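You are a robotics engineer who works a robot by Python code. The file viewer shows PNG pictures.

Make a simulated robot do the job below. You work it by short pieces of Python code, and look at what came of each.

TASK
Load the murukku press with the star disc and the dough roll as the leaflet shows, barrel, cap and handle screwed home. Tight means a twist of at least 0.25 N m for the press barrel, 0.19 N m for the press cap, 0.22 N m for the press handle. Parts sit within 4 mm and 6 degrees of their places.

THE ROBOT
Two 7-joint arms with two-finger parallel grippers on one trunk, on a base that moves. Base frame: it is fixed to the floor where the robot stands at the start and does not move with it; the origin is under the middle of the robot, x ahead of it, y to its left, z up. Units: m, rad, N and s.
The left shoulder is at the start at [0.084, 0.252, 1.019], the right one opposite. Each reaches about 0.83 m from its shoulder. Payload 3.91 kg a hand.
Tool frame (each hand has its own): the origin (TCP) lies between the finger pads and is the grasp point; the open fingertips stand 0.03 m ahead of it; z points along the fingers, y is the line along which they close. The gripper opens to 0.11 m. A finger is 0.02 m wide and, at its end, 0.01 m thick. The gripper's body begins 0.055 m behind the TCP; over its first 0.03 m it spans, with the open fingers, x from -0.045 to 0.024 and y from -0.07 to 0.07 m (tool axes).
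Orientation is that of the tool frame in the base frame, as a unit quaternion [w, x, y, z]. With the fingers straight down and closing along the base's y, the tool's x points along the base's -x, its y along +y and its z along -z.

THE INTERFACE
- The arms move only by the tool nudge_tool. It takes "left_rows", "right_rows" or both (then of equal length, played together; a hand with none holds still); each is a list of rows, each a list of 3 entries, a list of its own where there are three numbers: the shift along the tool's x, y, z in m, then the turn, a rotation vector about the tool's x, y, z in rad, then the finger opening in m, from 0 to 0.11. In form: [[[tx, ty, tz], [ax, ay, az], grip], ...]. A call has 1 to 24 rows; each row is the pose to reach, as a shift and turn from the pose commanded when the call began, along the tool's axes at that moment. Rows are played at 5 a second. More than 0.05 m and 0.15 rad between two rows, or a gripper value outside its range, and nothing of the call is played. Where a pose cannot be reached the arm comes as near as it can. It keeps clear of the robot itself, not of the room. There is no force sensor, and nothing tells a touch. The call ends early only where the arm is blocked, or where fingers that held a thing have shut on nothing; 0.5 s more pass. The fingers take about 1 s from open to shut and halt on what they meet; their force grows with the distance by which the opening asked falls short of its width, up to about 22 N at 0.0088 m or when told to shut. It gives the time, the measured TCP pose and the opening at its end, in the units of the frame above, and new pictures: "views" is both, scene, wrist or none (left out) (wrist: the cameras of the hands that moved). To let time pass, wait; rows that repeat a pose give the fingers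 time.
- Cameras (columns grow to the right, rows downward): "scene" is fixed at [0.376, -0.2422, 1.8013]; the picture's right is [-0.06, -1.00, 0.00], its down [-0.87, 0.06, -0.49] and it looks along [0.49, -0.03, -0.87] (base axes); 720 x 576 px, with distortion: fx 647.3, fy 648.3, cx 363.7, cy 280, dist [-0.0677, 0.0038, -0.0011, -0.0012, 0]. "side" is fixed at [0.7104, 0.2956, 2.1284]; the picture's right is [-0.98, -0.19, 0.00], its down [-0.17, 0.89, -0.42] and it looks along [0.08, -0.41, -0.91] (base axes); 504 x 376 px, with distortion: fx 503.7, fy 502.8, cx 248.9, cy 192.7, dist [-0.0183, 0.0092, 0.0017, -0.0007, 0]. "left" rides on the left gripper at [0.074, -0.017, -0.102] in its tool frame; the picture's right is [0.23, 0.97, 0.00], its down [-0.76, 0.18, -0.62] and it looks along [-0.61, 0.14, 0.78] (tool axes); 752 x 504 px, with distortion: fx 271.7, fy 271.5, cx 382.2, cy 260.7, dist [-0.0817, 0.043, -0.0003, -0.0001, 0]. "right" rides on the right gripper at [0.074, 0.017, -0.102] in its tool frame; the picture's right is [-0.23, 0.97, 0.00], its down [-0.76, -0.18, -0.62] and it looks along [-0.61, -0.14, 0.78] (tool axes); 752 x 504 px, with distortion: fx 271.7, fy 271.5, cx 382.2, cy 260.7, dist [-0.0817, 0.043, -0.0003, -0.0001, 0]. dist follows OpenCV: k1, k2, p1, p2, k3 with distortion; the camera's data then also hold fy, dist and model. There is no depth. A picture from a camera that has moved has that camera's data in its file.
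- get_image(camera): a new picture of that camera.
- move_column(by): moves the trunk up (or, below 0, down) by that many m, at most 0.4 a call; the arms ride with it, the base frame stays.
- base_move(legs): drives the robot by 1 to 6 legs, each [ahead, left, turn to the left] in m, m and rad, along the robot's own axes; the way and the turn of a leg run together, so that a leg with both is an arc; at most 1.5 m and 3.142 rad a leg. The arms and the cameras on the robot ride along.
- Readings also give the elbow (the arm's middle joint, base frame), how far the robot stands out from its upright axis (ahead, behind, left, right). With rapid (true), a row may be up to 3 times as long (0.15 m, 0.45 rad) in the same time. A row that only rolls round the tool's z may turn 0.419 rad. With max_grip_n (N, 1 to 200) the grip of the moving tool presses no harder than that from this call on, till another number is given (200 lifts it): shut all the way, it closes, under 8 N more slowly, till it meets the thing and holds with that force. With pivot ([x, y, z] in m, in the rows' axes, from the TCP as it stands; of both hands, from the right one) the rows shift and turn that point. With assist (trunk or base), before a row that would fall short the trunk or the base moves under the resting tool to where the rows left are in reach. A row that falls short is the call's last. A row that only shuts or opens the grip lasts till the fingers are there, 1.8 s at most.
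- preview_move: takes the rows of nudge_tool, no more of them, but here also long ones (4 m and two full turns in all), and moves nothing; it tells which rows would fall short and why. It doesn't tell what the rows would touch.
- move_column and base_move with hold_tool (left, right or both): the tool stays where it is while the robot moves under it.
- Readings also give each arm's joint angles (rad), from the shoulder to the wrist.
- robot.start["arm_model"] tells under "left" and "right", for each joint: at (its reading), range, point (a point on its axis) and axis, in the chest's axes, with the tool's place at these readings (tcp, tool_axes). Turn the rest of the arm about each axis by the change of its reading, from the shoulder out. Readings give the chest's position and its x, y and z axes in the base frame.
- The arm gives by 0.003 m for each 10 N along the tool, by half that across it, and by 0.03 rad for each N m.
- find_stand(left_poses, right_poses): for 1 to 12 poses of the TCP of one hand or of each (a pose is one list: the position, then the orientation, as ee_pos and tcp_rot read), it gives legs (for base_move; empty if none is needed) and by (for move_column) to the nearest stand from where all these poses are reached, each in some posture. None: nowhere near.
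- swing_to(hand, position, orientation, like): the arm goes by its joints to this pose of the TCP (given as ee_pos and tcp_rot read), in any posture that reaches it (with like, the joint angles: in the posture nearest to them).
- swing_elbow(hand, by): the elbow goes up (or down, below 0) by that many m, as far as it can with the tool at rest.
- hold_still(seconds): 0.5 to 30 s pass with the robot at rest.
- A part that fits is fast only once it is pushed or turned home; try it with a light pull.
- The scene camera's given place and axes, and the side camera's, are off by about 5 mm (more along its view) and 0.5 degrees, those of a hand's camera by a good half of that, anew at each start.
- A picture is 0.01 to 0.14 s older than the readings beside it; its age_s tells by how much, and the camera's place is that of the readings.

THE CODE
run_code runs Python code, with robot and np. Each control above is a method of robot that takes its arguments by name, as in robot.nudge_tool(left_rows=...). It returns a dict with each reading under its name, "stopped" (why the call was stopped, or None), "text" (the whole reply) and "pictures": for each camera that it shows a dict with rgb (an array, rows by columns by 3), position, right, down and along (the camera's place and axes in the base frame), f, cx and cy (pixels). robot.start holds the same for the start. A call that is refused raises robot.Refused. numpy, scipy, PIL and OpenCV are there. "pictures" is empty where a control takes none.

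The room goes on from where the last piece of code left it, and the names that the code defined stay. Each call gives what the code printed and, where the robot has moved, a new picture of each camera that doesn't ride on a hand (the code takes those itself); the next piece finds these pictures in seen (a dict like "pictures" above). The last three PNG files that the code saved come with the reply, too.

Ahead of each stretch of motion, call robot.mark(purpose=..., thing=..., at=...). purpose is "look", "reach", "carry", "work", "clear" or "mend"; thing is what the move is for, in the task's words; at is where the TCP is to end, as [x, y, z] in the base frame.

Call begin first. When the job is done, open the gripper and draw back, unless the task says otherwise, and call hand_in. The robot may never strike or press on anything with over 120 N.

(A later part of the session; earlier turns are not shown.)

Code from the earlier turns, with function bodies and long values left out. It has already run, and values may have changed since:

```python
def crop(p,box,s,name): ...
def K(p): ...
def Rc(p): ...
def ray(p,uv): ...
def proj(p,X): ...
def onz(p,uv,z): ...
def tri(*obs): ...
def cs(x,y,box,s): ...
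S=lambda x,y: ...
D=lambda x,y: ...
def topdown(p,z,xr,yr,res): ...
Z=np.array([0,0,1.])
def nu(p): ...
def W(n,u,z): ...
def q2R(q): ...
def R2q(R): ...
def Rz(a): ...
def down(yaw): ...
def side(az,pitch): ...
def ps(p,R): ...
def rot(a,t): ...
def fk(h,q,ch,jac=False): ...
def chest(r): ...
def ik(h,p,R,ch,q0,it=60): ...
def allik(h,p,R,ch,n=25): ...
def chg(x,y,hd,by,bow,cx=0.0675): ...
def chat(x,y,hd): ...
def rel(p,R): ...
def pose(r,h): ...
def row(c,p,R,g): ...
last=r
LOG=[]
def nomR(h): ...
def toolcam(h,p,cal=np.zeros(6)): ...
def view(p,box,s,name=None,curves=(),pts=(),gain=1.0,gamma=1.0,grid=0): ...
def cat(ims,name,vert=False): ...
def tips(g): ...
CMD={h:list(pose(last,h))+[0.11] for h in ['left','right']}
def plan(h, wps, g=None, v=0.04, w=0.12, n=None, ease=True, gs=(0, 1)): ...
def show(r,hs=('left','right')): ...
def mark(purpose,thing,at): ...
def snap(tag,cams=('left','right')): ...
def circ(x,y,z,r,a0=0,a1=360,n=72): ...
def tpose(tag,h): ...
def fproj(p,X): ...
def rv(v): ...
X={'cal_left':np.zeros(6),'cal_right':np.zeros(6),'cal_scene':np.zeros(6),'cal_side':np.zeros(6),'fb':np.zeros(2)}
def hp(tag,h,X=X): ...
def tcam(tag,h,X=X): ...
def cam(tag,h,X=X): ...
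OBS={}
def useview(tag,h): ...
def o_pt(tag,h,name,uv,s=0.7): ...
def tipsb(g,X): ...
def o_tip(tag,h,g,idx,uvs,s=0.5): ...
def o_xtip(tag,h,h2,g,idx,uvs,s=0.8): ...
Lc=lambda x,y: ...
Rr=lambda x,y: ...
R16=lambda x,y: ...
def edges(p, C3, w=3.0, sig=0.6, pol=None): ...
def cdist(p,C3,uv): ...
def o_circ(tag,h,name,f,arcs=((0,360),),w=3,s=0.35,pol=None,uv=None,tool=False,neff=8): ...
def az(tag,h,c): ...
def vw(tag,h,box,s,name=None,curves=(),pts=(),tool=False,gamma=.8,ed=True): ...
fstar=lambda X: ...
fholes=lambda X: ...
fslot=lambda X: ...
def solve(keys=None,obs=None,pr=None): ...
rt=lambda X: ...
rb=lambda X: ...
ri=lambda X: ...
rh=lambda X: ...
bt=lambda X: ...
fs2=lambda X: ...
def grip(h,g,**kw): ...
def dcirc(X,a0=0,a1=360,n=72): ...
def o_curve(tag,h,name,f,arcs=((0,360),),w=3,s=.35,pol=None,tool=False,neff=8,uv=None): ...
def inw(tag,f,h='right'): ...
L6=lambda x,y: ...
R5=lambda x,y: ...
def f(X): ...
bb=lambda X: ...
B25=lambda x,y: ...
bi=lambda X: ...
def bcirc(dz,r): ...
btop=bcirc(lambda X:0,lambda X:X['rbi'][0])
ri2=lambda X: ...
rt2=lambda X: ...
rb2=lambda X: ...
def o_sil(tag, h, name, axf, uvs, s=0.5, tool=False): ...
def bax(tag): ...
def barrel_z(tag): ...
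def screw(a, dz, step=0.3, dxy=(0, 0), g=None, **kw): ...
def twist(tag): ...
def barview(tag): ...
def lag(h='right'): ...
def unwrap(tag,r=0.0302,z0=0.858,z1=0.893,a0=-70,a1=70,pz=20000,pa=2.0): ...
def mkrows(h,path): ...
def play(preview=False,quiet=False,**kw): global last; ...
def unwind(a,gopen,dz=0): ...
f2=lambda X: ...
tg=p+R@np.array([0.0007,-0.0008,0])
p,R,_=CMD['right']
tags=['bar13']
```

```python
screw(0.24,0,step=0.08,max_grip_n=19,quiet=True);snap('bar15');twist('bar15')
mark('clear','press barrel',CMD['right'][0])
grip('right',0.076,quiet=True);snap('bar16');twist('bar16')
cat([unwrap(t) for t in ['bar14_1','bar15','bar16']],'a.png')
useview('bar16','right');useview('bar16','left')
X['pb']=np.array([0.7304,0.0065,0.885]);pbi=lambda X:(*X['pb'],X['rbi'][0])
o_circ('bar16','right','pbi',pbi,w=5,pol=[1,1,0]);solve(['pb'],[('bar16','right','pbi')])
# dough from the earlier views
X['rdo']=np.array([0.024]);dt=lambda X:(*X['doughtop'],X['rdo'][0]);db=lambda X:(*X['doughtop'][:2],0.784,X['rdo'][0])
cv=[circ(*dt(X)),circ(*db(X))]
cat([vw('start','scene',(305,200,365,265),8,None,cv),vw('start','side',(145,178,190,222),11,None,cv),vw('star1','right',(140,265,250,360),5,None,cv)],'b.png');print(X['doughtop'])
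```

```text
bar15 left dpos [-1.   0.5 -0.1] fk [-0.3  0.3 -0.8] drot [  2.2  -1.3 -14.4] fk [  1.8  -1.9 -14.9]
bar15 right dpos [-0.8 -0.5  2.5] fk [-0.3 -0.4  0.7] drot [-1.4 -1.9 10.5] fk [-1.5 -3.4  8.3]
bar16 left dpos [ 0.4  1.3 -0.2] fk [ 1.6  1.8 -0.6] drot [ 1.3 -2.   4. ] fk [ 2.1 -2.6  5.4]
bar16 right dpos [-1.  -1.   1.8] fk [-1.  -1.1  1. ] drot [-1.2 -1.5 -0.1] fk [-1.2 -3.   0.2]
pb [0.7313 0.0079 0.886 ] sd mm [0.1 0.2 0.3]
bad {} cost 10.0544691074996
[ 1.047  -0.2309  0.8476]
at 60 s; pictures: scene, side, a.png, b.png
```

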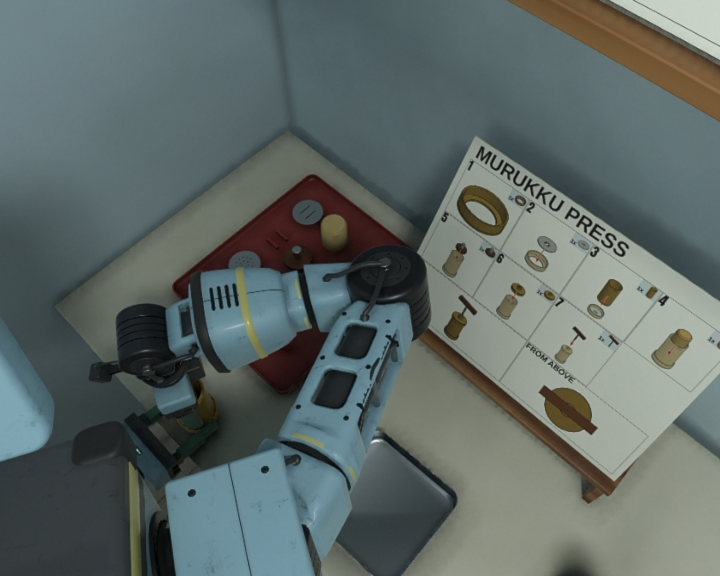

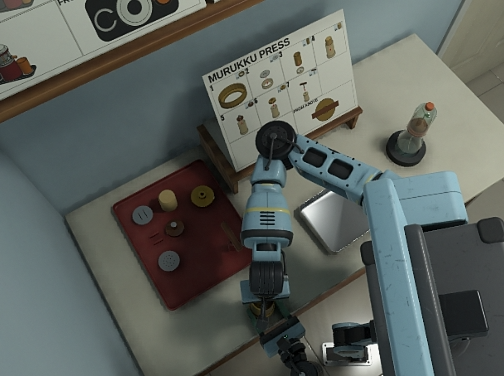

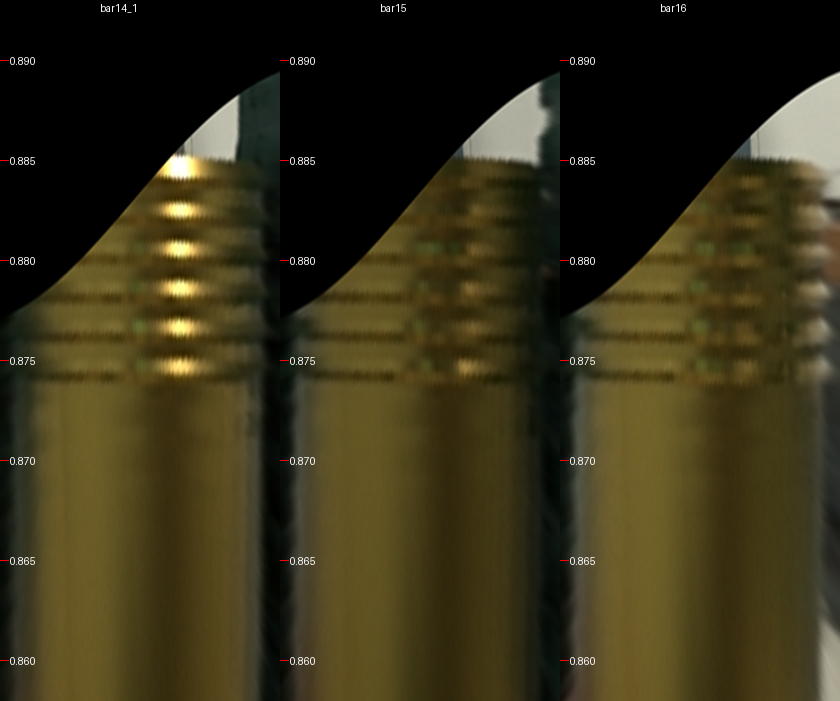

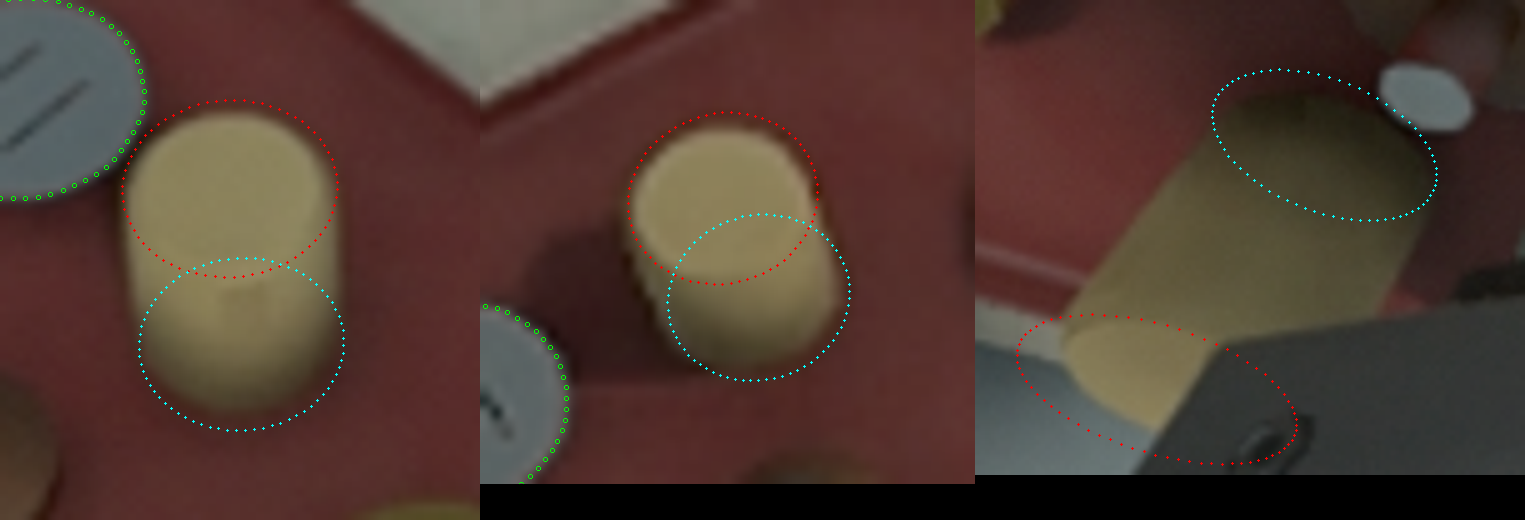

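```python
def yaw(): R=CMD['right'][1];return float(np.arctan2(-R[0,1],R[1,1]))
y0=yaw();print(y0);p=CMD['right'][0];dg=X['doughtop'].copy()
mark('reach','dough roll',[dg[0],dg[1],0.858])
play(right=plan('right',[(p+[0,0,0.062],down(y0)),([0.80,-0.04,0.965],down(-1.1)),([dg[0]-0.04,dg[1]+0.03,0.935],down(-0.75)),([dg[0],dg[1],0.888],down(-0.7))],g=0.07,v=0.035))
o=snap('do1');useview('do1','right');X['doughtop'][2]=0.844
cv=[circ(*dt(X)),circ(*db(X)),circ(*fslot(X))]
vw('do1','right',(150,0,600,330),3,'a.png',cv,[X['pistontop'],X['caphole']])
```

```text
-1.2400000000000013
right pos [ 1.0443 -0.2338  0.8878] err mm [-2.7 -2.9 -0.2] rot err [ 0.004  0.001 -0.   ] gap 0.0707 q [1.791, 0.843, -1.517, 0.949, -1.62, 1.424, -2.072] elbow [0.74 0.34 1.12]
t 63.9 stopped None chest [0.3777, 0.0822, 1.1778]
{"right joints allow a turn about the tool's z of": [5.061, -0.873]}
at 64 s; pictures: scene, side, a.png
```

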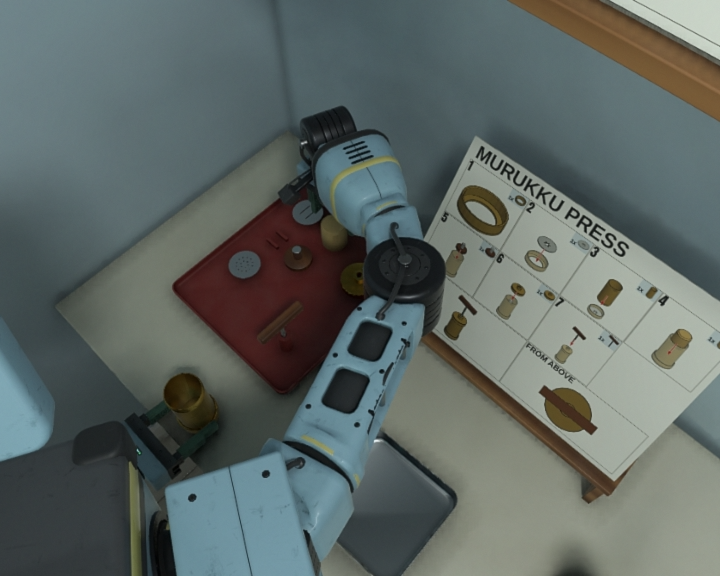

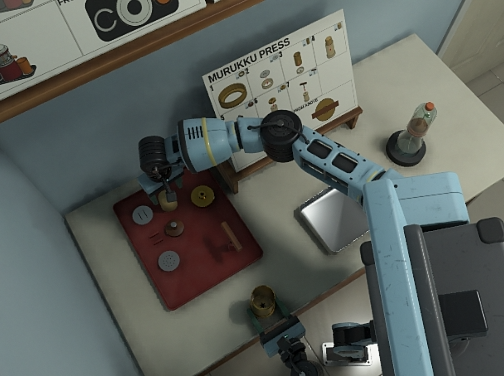

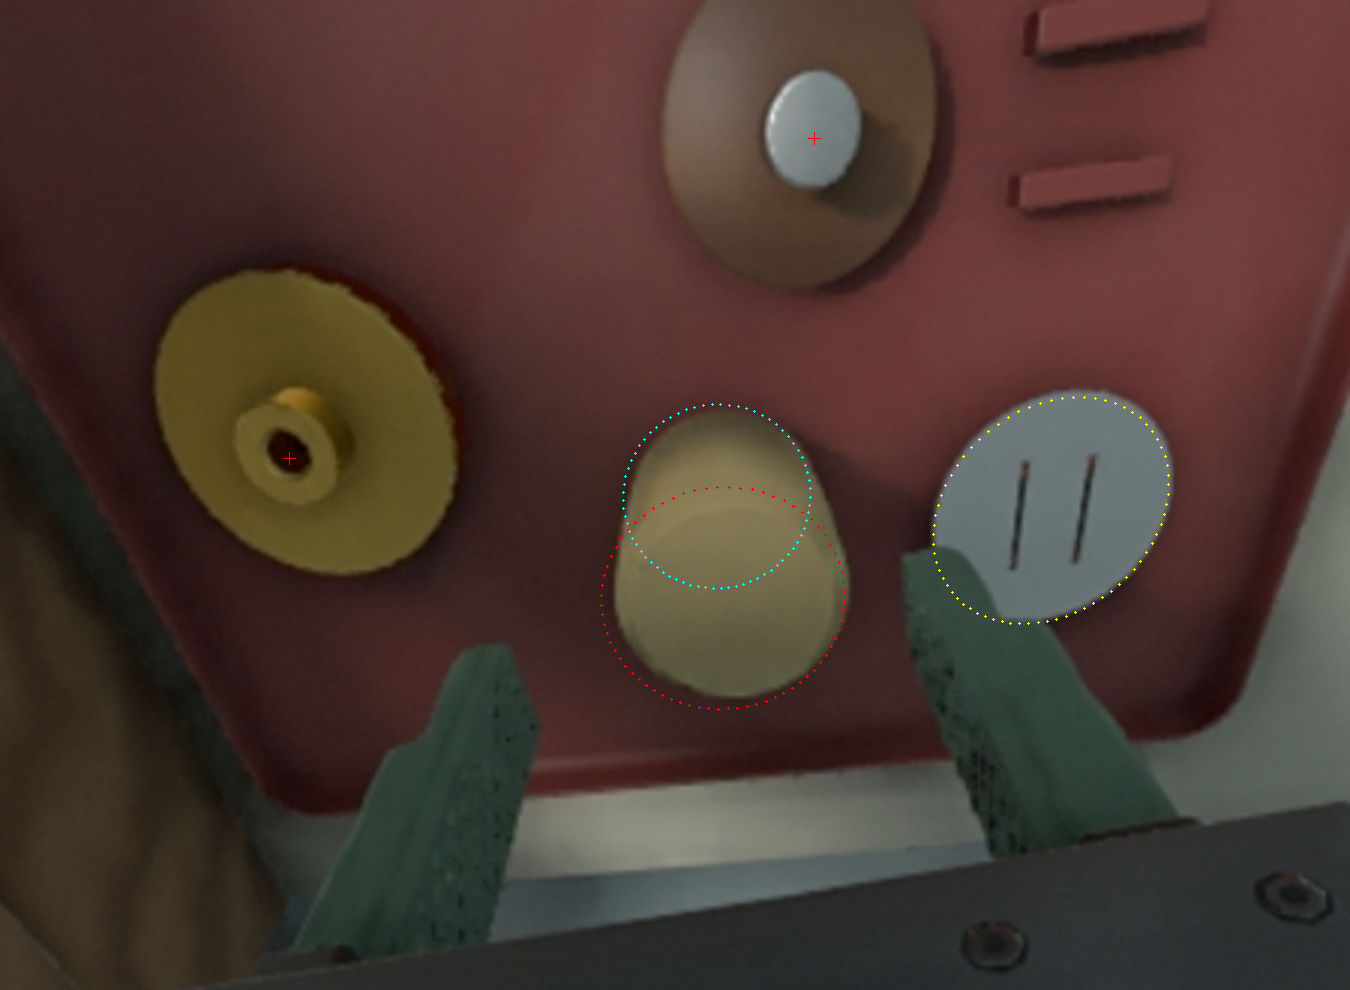

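```python
C3=lambda x,y:cs(x,y,(150,0),3)
X['rdo']=np.array([0.0205,0.0235]);db=lambda X:(*X['doughtop'][:2],0.79,X['rdo'][1])
o_circ('do1','right','dt',dt,uv=[C3(*a) for a in [(625,600),(640,652),(690,688),(740,697),(790,680),(828,630),(833,580),(800,525),(740,507),(680,520),(640,555)]],s=1)
dax=lambda X:(X['doughtop'],Z,X['rdo'][1])
o_sil('do1','right','dsil',dax,[C3(*a) for a in [(630,500),(618,565),(815,480),(843,555)]],s=1.5)
o_sil('star1','right','dsil',dax,[cs(x-975,y,(140,265),5) for x,y in [(1190,155),(1100,270),(1420,220),(1385,295)]],s=2)
o_circ('do1','right','slotE',fslot,arcs=[(-30,200)],w=4)
X['pis']=np.array([0.007,0.025,0.796]);X['cap']=np.array([0.004,0.010,0.033,0.799])
pst=lambda X:(*X['pistontop'],X['pis'][0]);ppl=lambda X:(*X['pistontop'][:2],X['pis'][2],X['pis'][1])
chole=lambda X:(*X['caphole'],X['cap'][0]);cboss=lambda X:(*X['caphole'],X['cap'][1]);ctop=lambda X:(*X['caphole'][:2],X['cap'][3],X['cap'][2])
o_circ('do1','right','pst',pst,w=5,pol=[0,0,1]);o_circ('bar1','right','pst',pst,w=2,pol=[0,0,1]);o_circ('star1','right','pst',pst,w=2,pol=[0,0,1])
o_circ('do1','right','ppl',ppl,uv=[C3(*a) for a in [(694,10),(664,130),(690,230),(750,280),(810,287),(880,245),(925,170),(935,80),(915,10)]],s=.7)
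o_circ('star1','right','ppl',ppl,uv=[Rr(*a) for a in [(533,650),(550,618),(590,611),(640,630),(668,665),(630,716)]],s=1)
o_pt('do1','right','caphole',C3(289,452),.5)
for tag in ['do1','bar1']: o_circ(tag,'right','ctop',ctop,w=5,pol=[0,1,0])
o_circ('do1','right','chole',chole,w=4,pol=[0,1,0])
solve(pr=['cal_right','doughtop','rdo','pistontop','pis','caphole','cap','d_do1_right','pb'])
t,R=hp('do1','right');offR=t-CMD['right'][0];print(offR)
cv=[circ(*f(X)) for f in (dt,db,fslot,pst,ppl,chole,cboss,ctop)]
vw('do1','right',(150,0,600,330),3,'a.png',cv)
```

```text
cal_right [-0.0008 -0.0021 -0.0006  0.0005 -0.0042  0.004 ] sd mm [0.3 0.2 0.5 1.4 1.5 1.4]
doughtop [ 1.0484 -0.2302  0.8452] sd mm [0.8 0.8 1.9]
pistontop [ 1.0136 -0.1614  0.8198] sd mm [0.4 0.4 0.6]
caphole [ 0.9587 -0.2703  0.8103] sd mm [0.5 0.6 0.8]
pb [0.7314 0.0079 0.8861] sd mm [0.7 0.8 0.9]
rdo [0.0206 0.0233] sd mm [0.3 0.4]
d_do1_right [ 0.0005 -0.0005  0.0001 -0.0002  0.0004 -0.0006] sd mm [0.5 0.5 0.4 1.2 1.1 1.2]
pis [0.0078 0.0261 0.7953] sd mm [0.1 0.2 0.9]
cap [0.0046 0.01   0.0335 0.7985] sd mm [ 0.1 30.   0.1  0.8]
bad {} cost 179.2372035266713
[-0.0014 -0.0031  0.0006]
at 64 s; pictures: a.png
```

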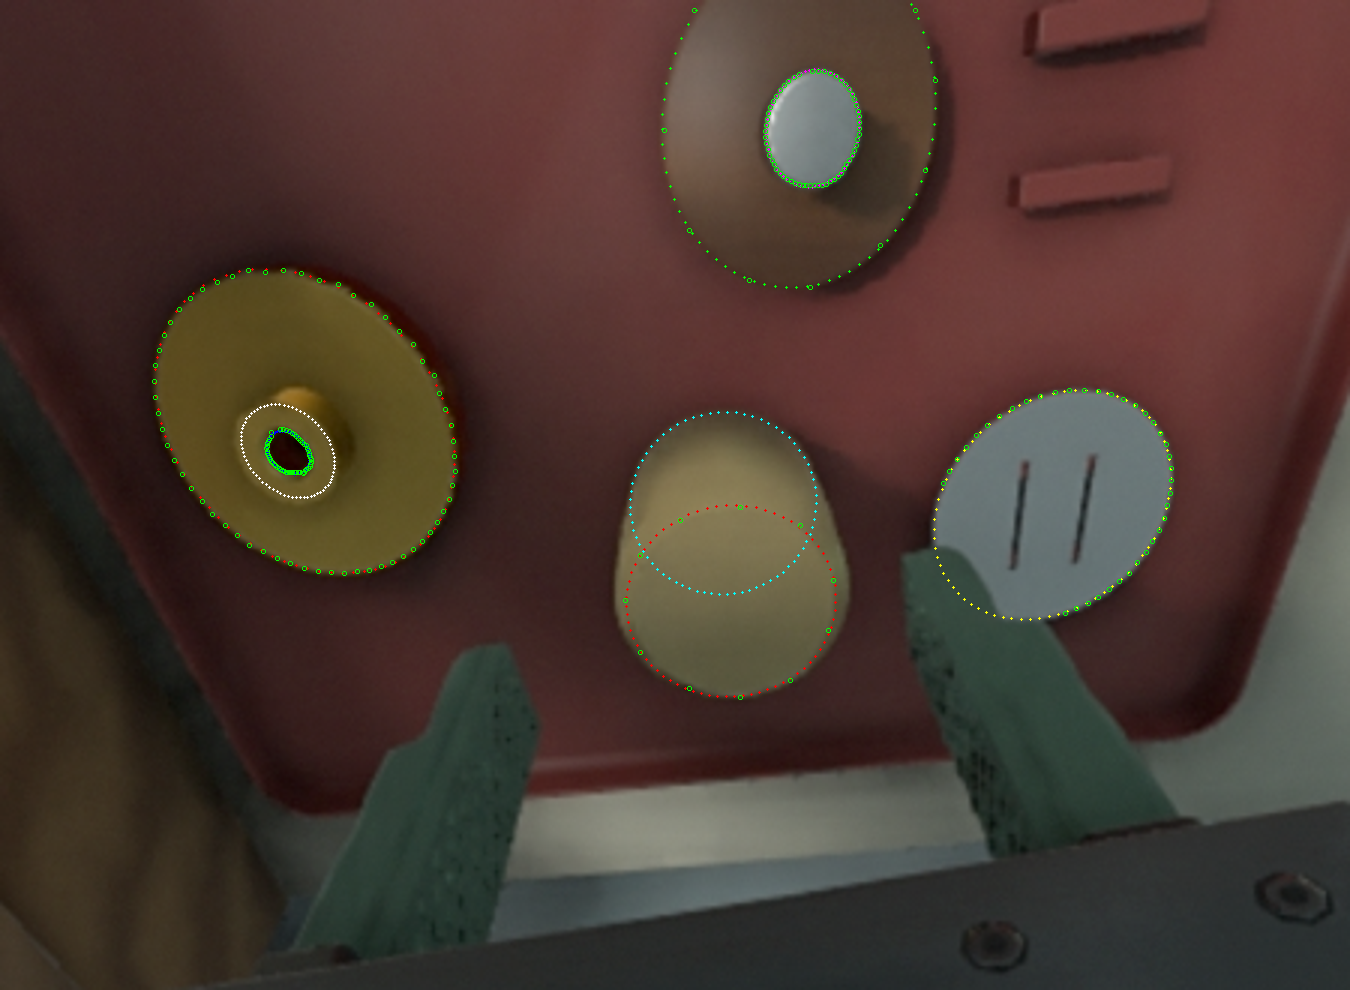

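```python
tg=np.r_[X['doughtop'][:2],0.8585]-offR
pth=plan('right',[(tg,down(-0.7))],n=4,g=0.058)
play(right=pth+[(tg,down(-0.7),0.03)],max_grip_n=7)
o=snap('do2');useview('do2','right');t,R=hp('do2','right');print(R.T@(X['doughtop']-t))
assert 0.04<last['right_finger_gap']<0.05
off0=np.array([-0.0006,-0.001,0.002]);pb=X['pb']-off0
mark('carry','dough roll',[pb[0],pb[1],0.917])
play(right=plan('right',[(tg+[0,0,0.06],down(-0.7)),(W(0.80,0.61,0.965),down(-0.6)),(W(0.62,0.585,0.99),down(-0.25)),([pb[0],pb[1],0.988],down(0)),([pb[0],pb[1],0.968],down(0))],v=0.033))
o=snap('do3');useview('do3','right');useview('do3','left')
dh=R.T@(X['doughtop']-t)
cat([vw('do2','right',(290,110,490,310),4,None,[circ(*dh,.0206)],tool=True),vw('do3','right',(290,110,490,310),4,None,[circ(*pbi(X)),inw('do3',lambda X:circ(*dh,.0206))(X)])],'a.png');vw('do3','left',(200,0,700,330),2,'b.png')
```

```text
right pos [ 1.048  -0.228   0.8586] err mm [-1.8 -1.   0.7] rot err [ 0.004  0.001 -0.   ] gap 0.0467 q [1.742, 0.796, -1.518, 0.881, -1.621, 1.372, -2.093] elbow [0.73 0.35 1.11]
t 66.2 stopped None chest [0.3777, 0.0823, 1.1778]
{"right joints allow a turn about the tool's z of": [5.061, -0.873]}
[-0.0011 -0.0021  0.0142]
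right pos [0.7298 0.0079 0.9701] err mm [-2.2 -1.   2.1] rot err [-0.004 -0.004 -0.002] gap 0.0465 q [1.916, 0.787, -1.541, 2.302, -1.616, 1.592, -1.365] elbow [0.73 0.36 1.16]
t 70.1 stopped None chest [0.3788, 0.0814, 1.1783]
{"right joints allow a turn about the tool's z of": [4.363, -1.571]}
at 70 s; pictures: scene, side, a.png, b.png
```

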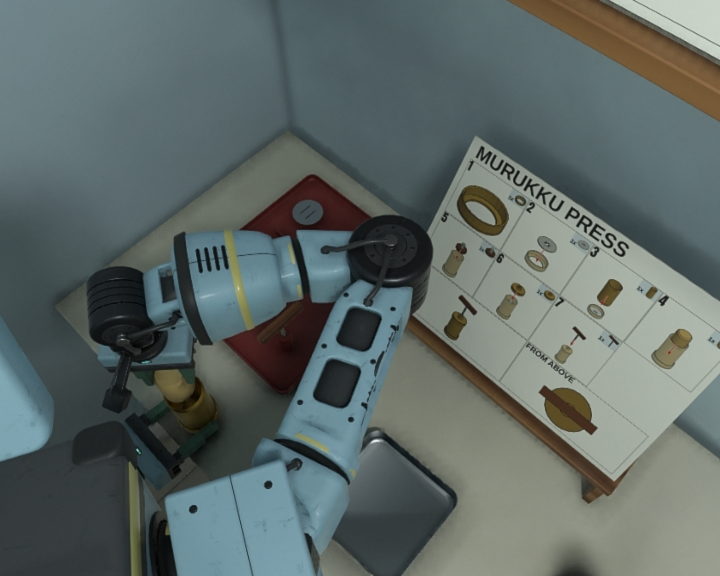

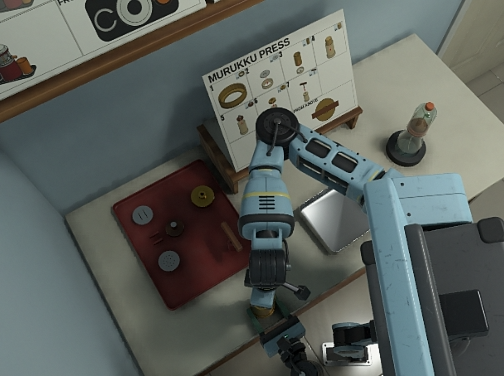

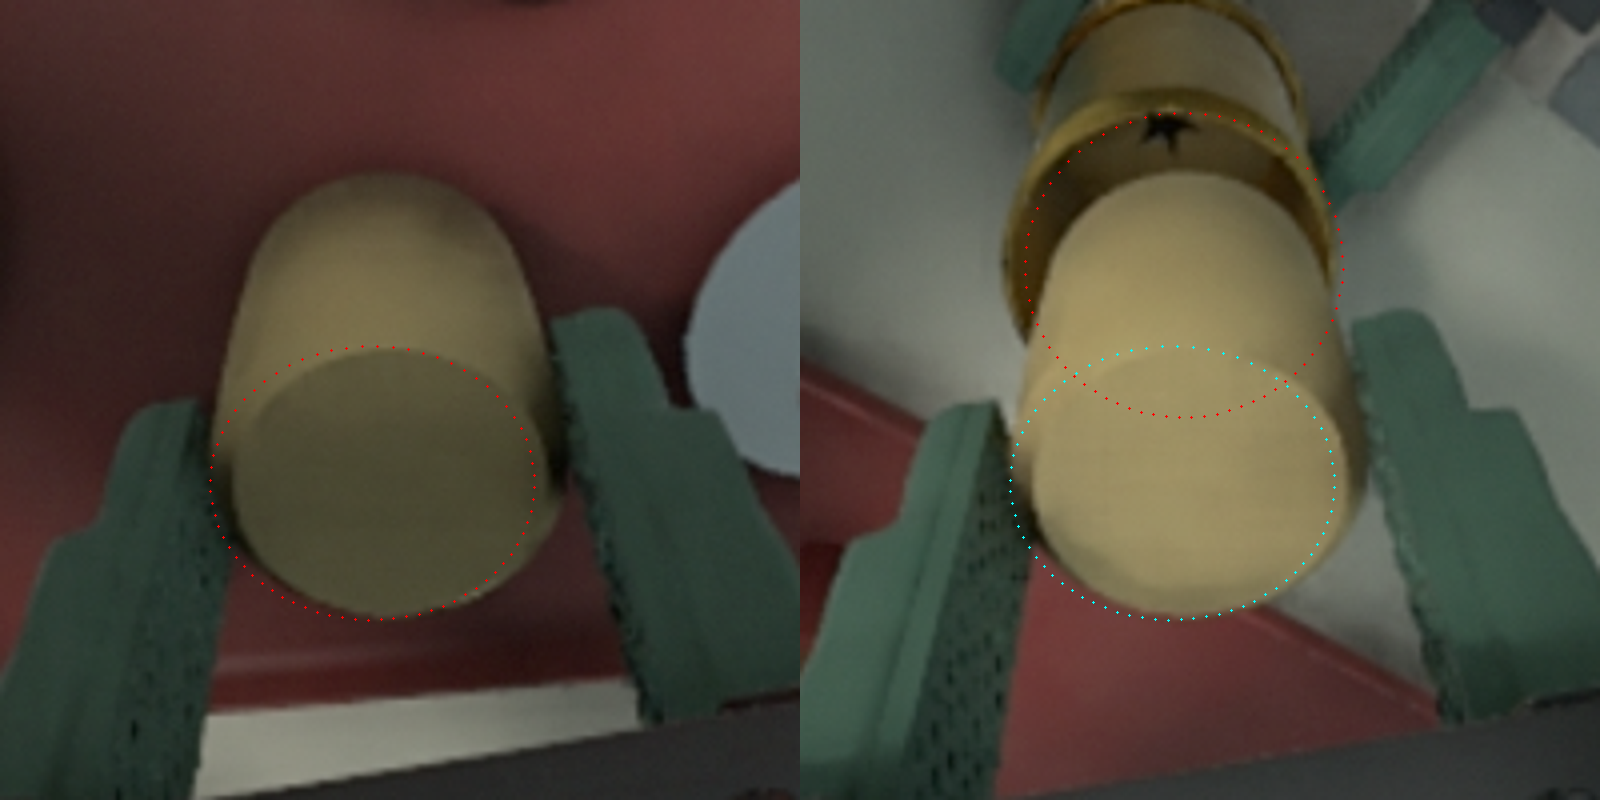

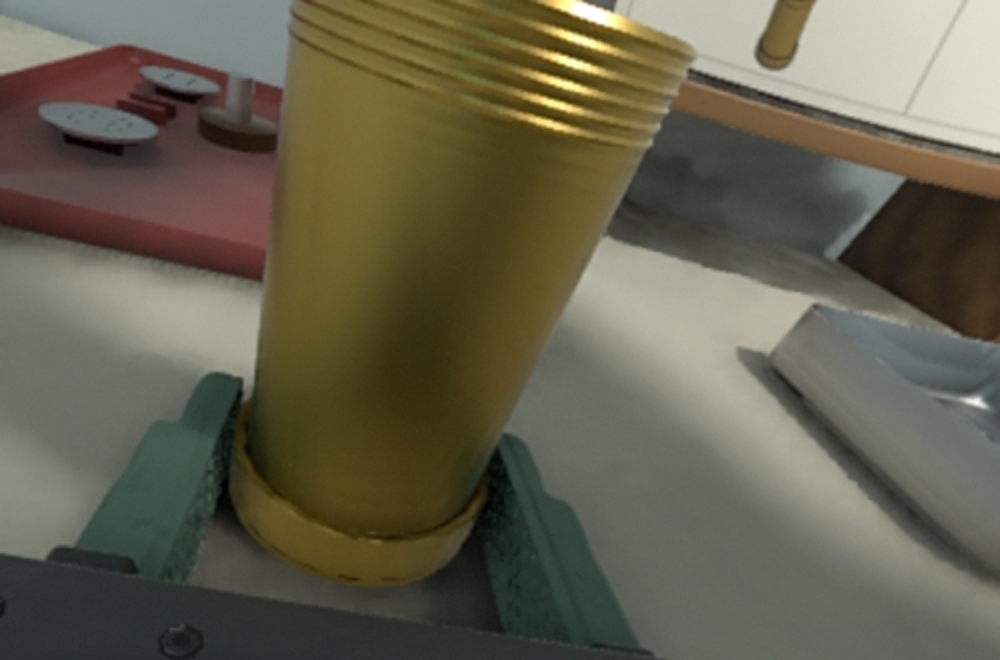

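```python
def fit_tool_circle(tag,c0,r,arcs,w=5,pol=[1,1,0],fixz=None,it=2):
    X['tmp']=np.array(c0,float);f=lambda X:(*X['tmp'],r);k=(tag,'right','tmp')
    for i in range(it):
        o_circ(tag,'right','tmp',f,arcs=arcs,w=w if i==0 else 2,pol=pol,tool=True);ob=[k]
        if fixz: OBS['z']=lambda X:np.array([(X['tmp'][2]-c0[2])/fixz]);ob.append('z')
        solve(['tmp'],ob,pr=['tmp'] if i==it-1 else ['none'])
    OBS.pop('z',None);del OBS[k];return X.pop('tmp')
t,R=hp('do3','right');c=fit_tool_circle('do3',R.T@(X['pb']-t)+[0,-0.002,0],X['rbi'][0],[(-95,70)],w=2.5,fixz=0.001)
print('barrel',t+R@c)
e=R@(c-np.array([-0.001,0,0.03]));print(e)
tg=CMD['right'][0]+[e[0],e[1],e[2]+0.002]
play(right=plan('right',[(np.r_[tg[:2],CMD['right'][0][2]-0.008],down(0)),(tg,down(0))],n=7))
o=snap('do4');useview('do4','right');t,R=hp('do4','right');print(t)
cat([vw('do3','right',(290,90,490,310),4,None,[circ(*c,X['rbi'][0])],tool=True),vw('do4','right',(290,90,490,310),4)],'a.png');vw('do4','left',(200,0,700,330),2,'b.png')
```

```text
bad {} cost 5.339163379547225
tmp [-0.     -0.0027  0.0832] sd mm [0.2 0.2 0.9]
bad {} cost 5.5479290245002115
barrel [0.7307 0.005  0.8867]
[-0.0008 -0.0029 -0.0532]
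right pos [0.7302 0.0037 0.9169] err mm [-1.  -2.3  0.1] rot err [-0.004 -0.002 -0.002] gap 0.0465 q [1.812, 0.796, -1.611, 2.288, -1.766, 1.531, -1.381] elbow [0.73 0.36 1.13]
t 71.7 stopped None chest [0.3788, 0.0814, 1.1783]
{"right joints allow a turn about the tool's z of": [4.363, -1.571]}
[0.7311 0.004  0.9174]
at 72 s; pictures: scene, side, a.png, b.png
```

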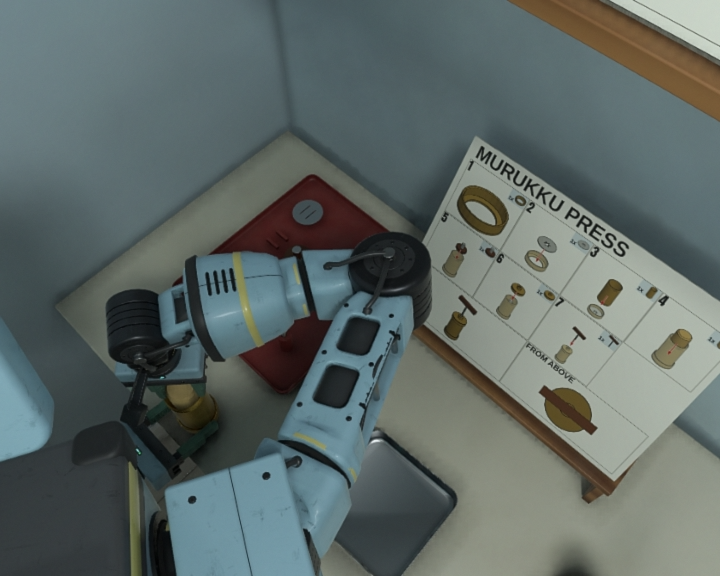

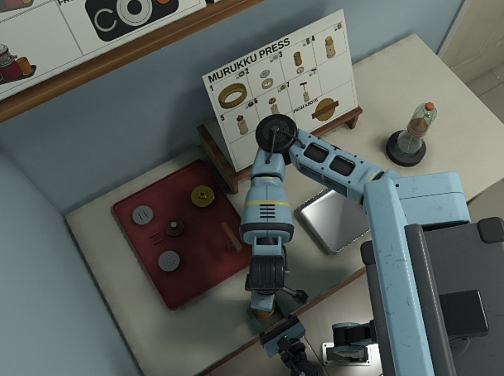

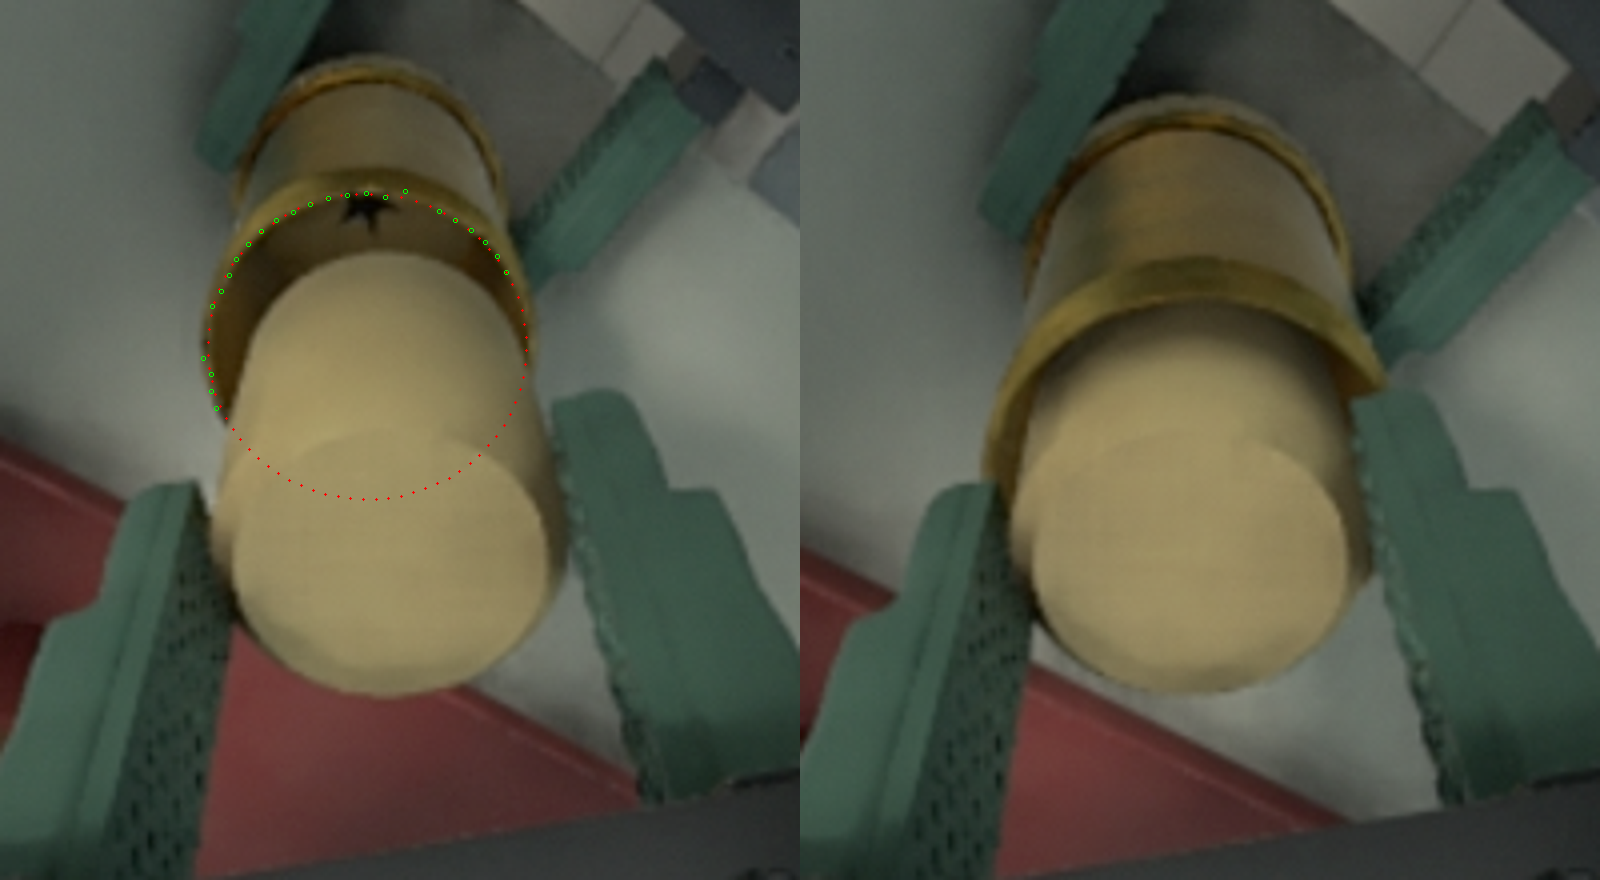

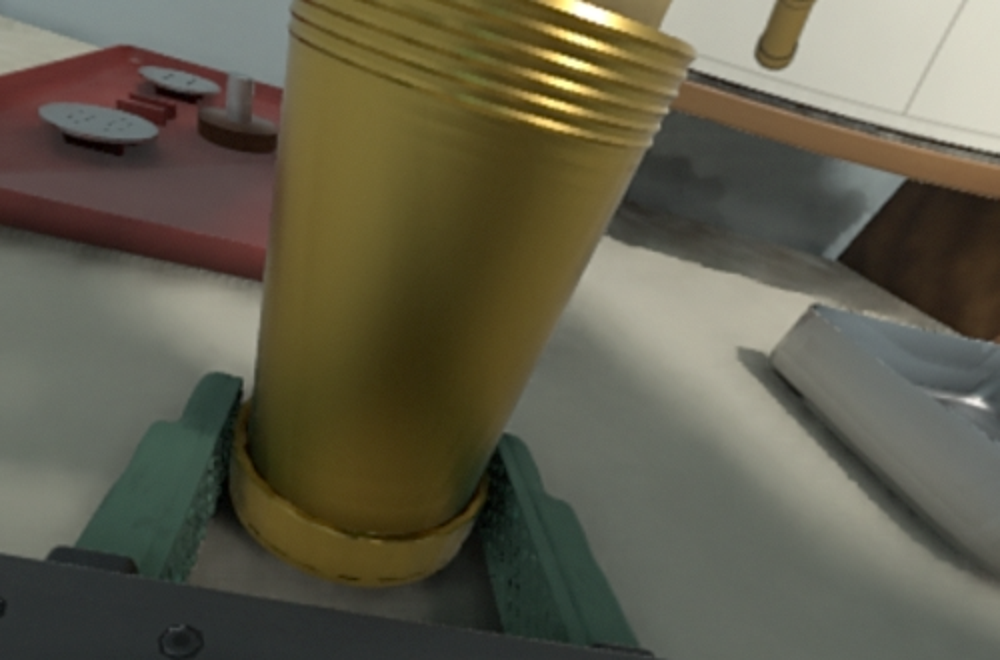

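```python
mark('clear','dough roll',CMD['right'][0])
grip('right',0.058)
o=snap('do5');useview('do5','right');t,R=hp('do5','right')
c=fit_tool_circle('do5',[0,0.001,0.032],X['rbi'][0],[(-65,65),(125,235)],w=3);print(t+R@c)
vw('do5','right',(290,110,490,300),5,'a.png',[circ(*c,X['rbi'][0]),circ(c[0],c[1],c[2]+0.039,0.0205)],tool=True)
```

```text
right pos [0.7303 0.0038 0.9169] err mm [-0.9 -2.2  0.1] rot err [-0.004 -0.002 -0.002] gap 0.0576 q [1.812, 0.796, -1.611, 2.288, -1.766, 1.531, -1.381] elbow [0.73 0.36 1.13]
t 72.3 stopped None chest [0.3788, 0.0814, 1.1783]
{"right joints allow a turn about the tool's z of": [4.363, -1.571]}
bad {} cost 4.498072331706922
tmp [0.0004 0.0013 0.0299] sd mm [0.2 0.2 0.4]
bad {} cost 2.785128259162436
[0.7309 0.0052 0.8875]
at 72 s; pictures: scene, side, a.png
```

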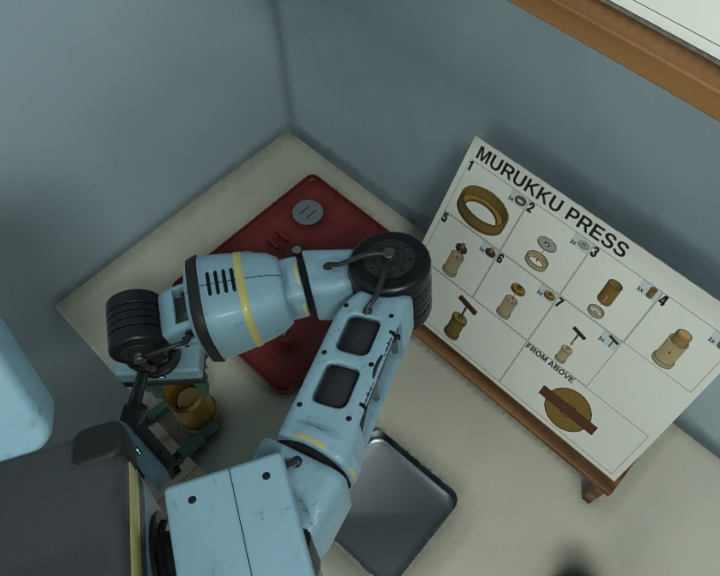

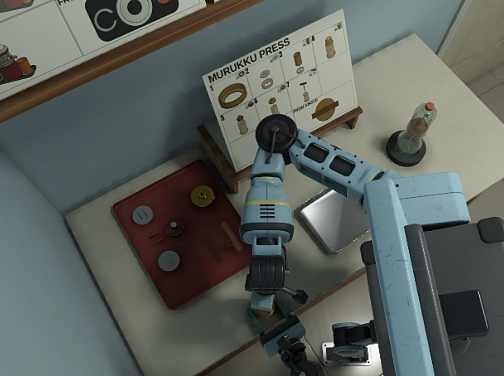

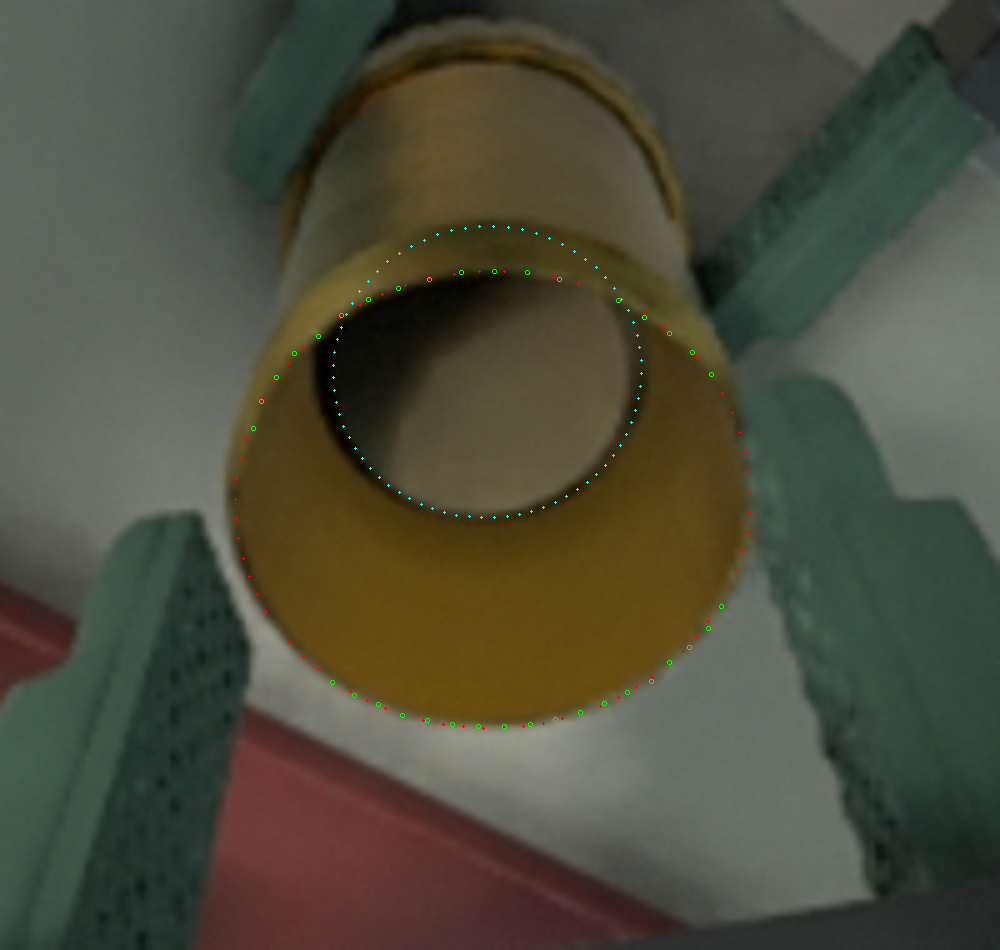

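```python
BC=CMD['right'][0]+R@c*np.array([1,1,0]);print('command that centres the hand on the barrel',BC)
p=CMD['right'][0];pt=X['pistontop']-[-0.0012,-0.0015,0.0006]
mark('reach','press piston',[pt[0],pt[1],0.836])
play(right=plan('right',[(p+[0.008,-0.003,0.03],down(0)),(W(0.62,0.60,0.95),down(-0.2)),(W(0.77,0.635,0.905),down(-0.48)),([pt[0],pt[1],0.858],down(-0.5))],g=0.034,v=0.035,gs=(0.15,1)))
o=snap('pi1');useview('pi1','right');t,R=hp('pi1','right');c0=R.T@(X['pistontop']-t);print(c0)
c=fit_tool_circle('pi1',c0,X['pis'][0],[(0,360)],w=5,pol=[0,0,1],fixz=0.0007);print(t+R@c)
vw('pi1','right',(290,110,490,300),5,'a.png',[circ(*c,X['pis'][0]),circ(c[0],c[1],c[2]+0.0245,0.026)],tool=True)
```

```text
command that centres the hand on the barrel [0.7309 0.0073 0.9168]
right pos [ 1.0143 -0.1627  0.8591] err mm [-0.5 -2.8  1.1] rot err [ 0.     0.    -0.005] gap 0.0339 q [1.759, 0.822, -1.571, 1.168, -1.646, 1.363, -2.023] elbow [0.74 0.35 1.12]
t 75.3 stopped None chest [0.3779, 0.0815, 1.1763]
{"right joints allow a turn about the tool's z of": [5.061, -0.873]}
[0.0021 0.     0.0392]
bad {} cost 1.2691485529093418
tmp [0.0019 0.0004 0.039 ] sd mm [0.3 0.1 0.6]
bad {} cost 1.2450285975589237
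[ 1.014  -0.1612  0.8201]
at 75 s; pictures: scene, side, a.png
```

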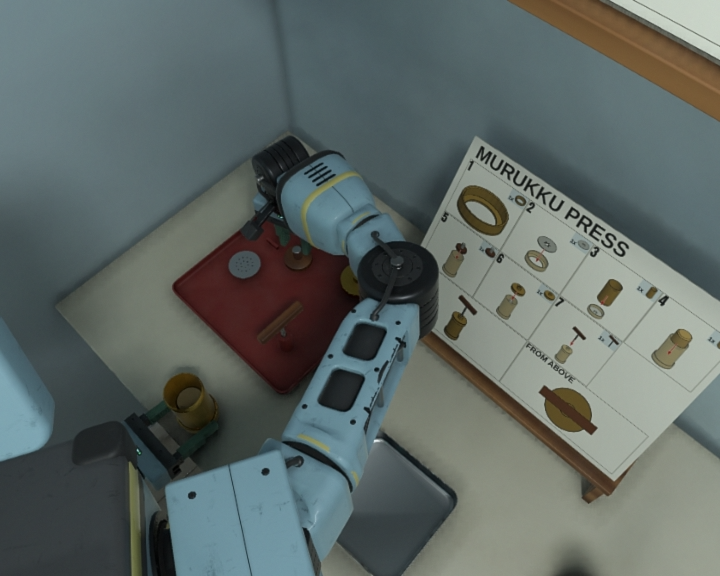

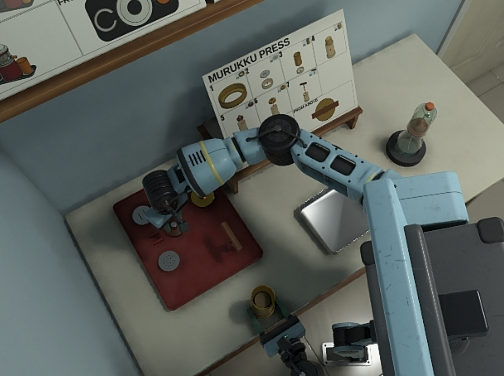

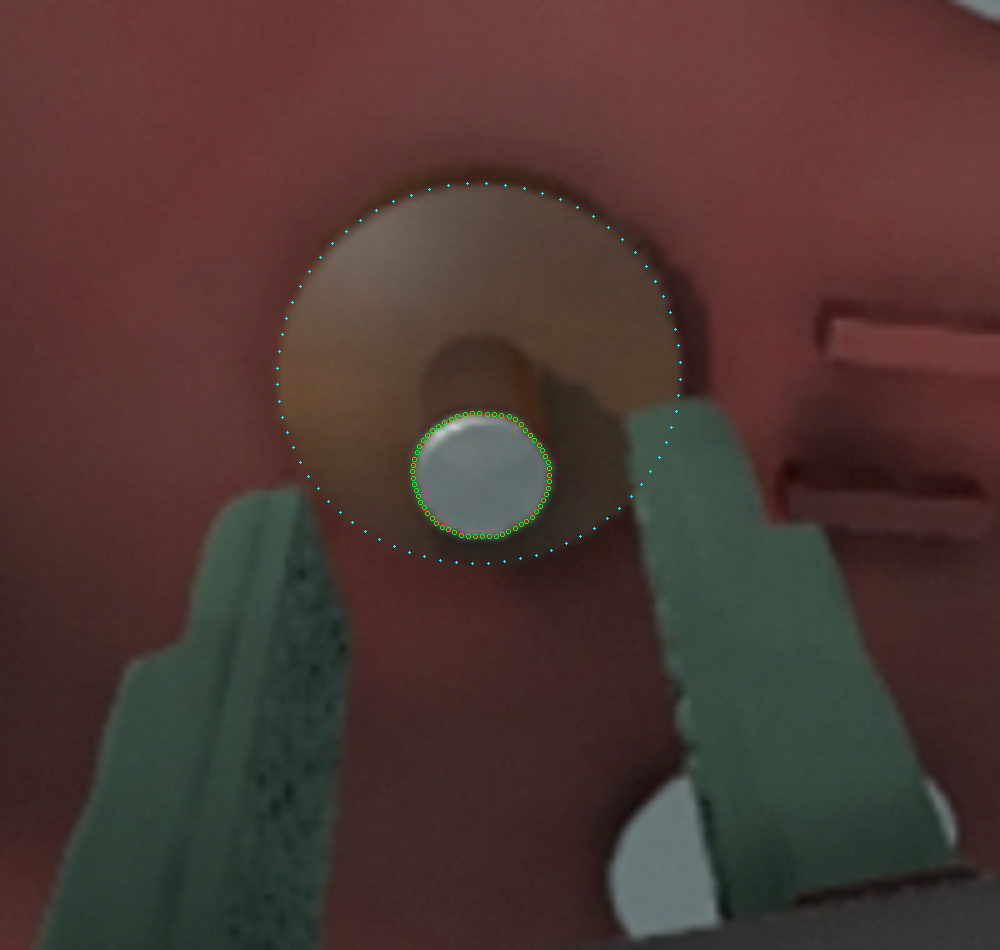

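```python
tg=CMD['right'][0]+R@(c-[0,0,0.017])
play(right=plan('right',[(tg,down(-0.5))],n=4,g=0.026)+[(tg,down(-0.5),0.0)],max_grip_n=12)
assert 0.012<last['right_finger_gap']<0.018
mark('carry','press piston',[0.731,0.006,0.8985])
play(right=plan('right',[(tg+[0,0,0.045],down(-0.5)),(W(0.73,0.625,0.94),down(-0.4)),(W(0.60,0.585,0.968),down(-0.2)),([BC[0],BC[1],0.965],down(0)),([BC[0],BC[1],0.946],down(0))],v=0.033))
o=snap('pi2');useview('pi2','right');t,R=hp('pi2','right')
ps_t=fit_tool_circle('pi2',[0,0,0.017],X['pis'][0],[(-60,60),(120,240)],w=4,pol=[0,0,1],fixz=0.0007)
pp_t=fit_tool_circle('pi2',ps_t+[0,0,0.0245],0.026,[(-55,55)],w=2.5,pol=None,fixz=0.0005)
c=fit_tool_circle('pi2',R.T@(np.array([0.7308,0.0055,0.886])-t),X['rbi'][0],[(-60,60)],w=2.5,fixz=0.0007);print(t+R@c)
cat([vw('pi2','right',(310,110,470,300),5,None,[circ(*c,X['rbi'][0]),circ(*ps_t,X['pis'][0]),circ(*pp_t,0.026)],tool=True),vw('pi2','right',(310,110,470,300),5,ed=False)],'a.png')
```

```text
right pos [ 1.0122 -0.1587  0.8373] err mm [-1.2 -0.1  1.3] rot err [ 0.     0.002 -0.005] gap 0.0154 q [1.723, 0.805, -1.576, 1.148, -1.656, 1.326, -2.023] elbow [0.74 0.35 1.11]
t 77.1 stopped None chest [0.3779, 0.0815, 1.1763]
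{"right joints allow a turn about the tool's z of": [5.061, -0.873]}
right pos [0.7299 0.0079 0.9474] err mm [-1.   0.6  1.4] rot err [ 0.     0.004 -0.004] gap 0.0154 q [1.873, 0.792, -1.569, 2.3, -1.676, 1.564, -1.368] elbow [0.74 0.36 1.14]
t 80.5 stopped None chest [0.378, 0.0814, 1.1763]
{"right joints allow a turn about the tool's z of": [4.363, -1.571]}
bad {} cost 7.339849875038359
tmp [-0.0015  0.0002  0.0169] sd mm [0.4 0.2 0.6]
bad {} cost 6.991417835995899
bad {} cost 4.427021339881482
tmp [-0.0018  0.0003  0.0413] sd mm [0.2 0.2 0.5]
bad {} cost 2.176512914368412
bad {} cost 7.201212277575816
tmp [-0.0016 -0.0016  0.061 ] sd mm [0.2 0.2 0.7]
bad {} cost 3.399569881904193
[0.732  0.0058 0.8863]
at 80 s; pictures: scene, side, a.png
```

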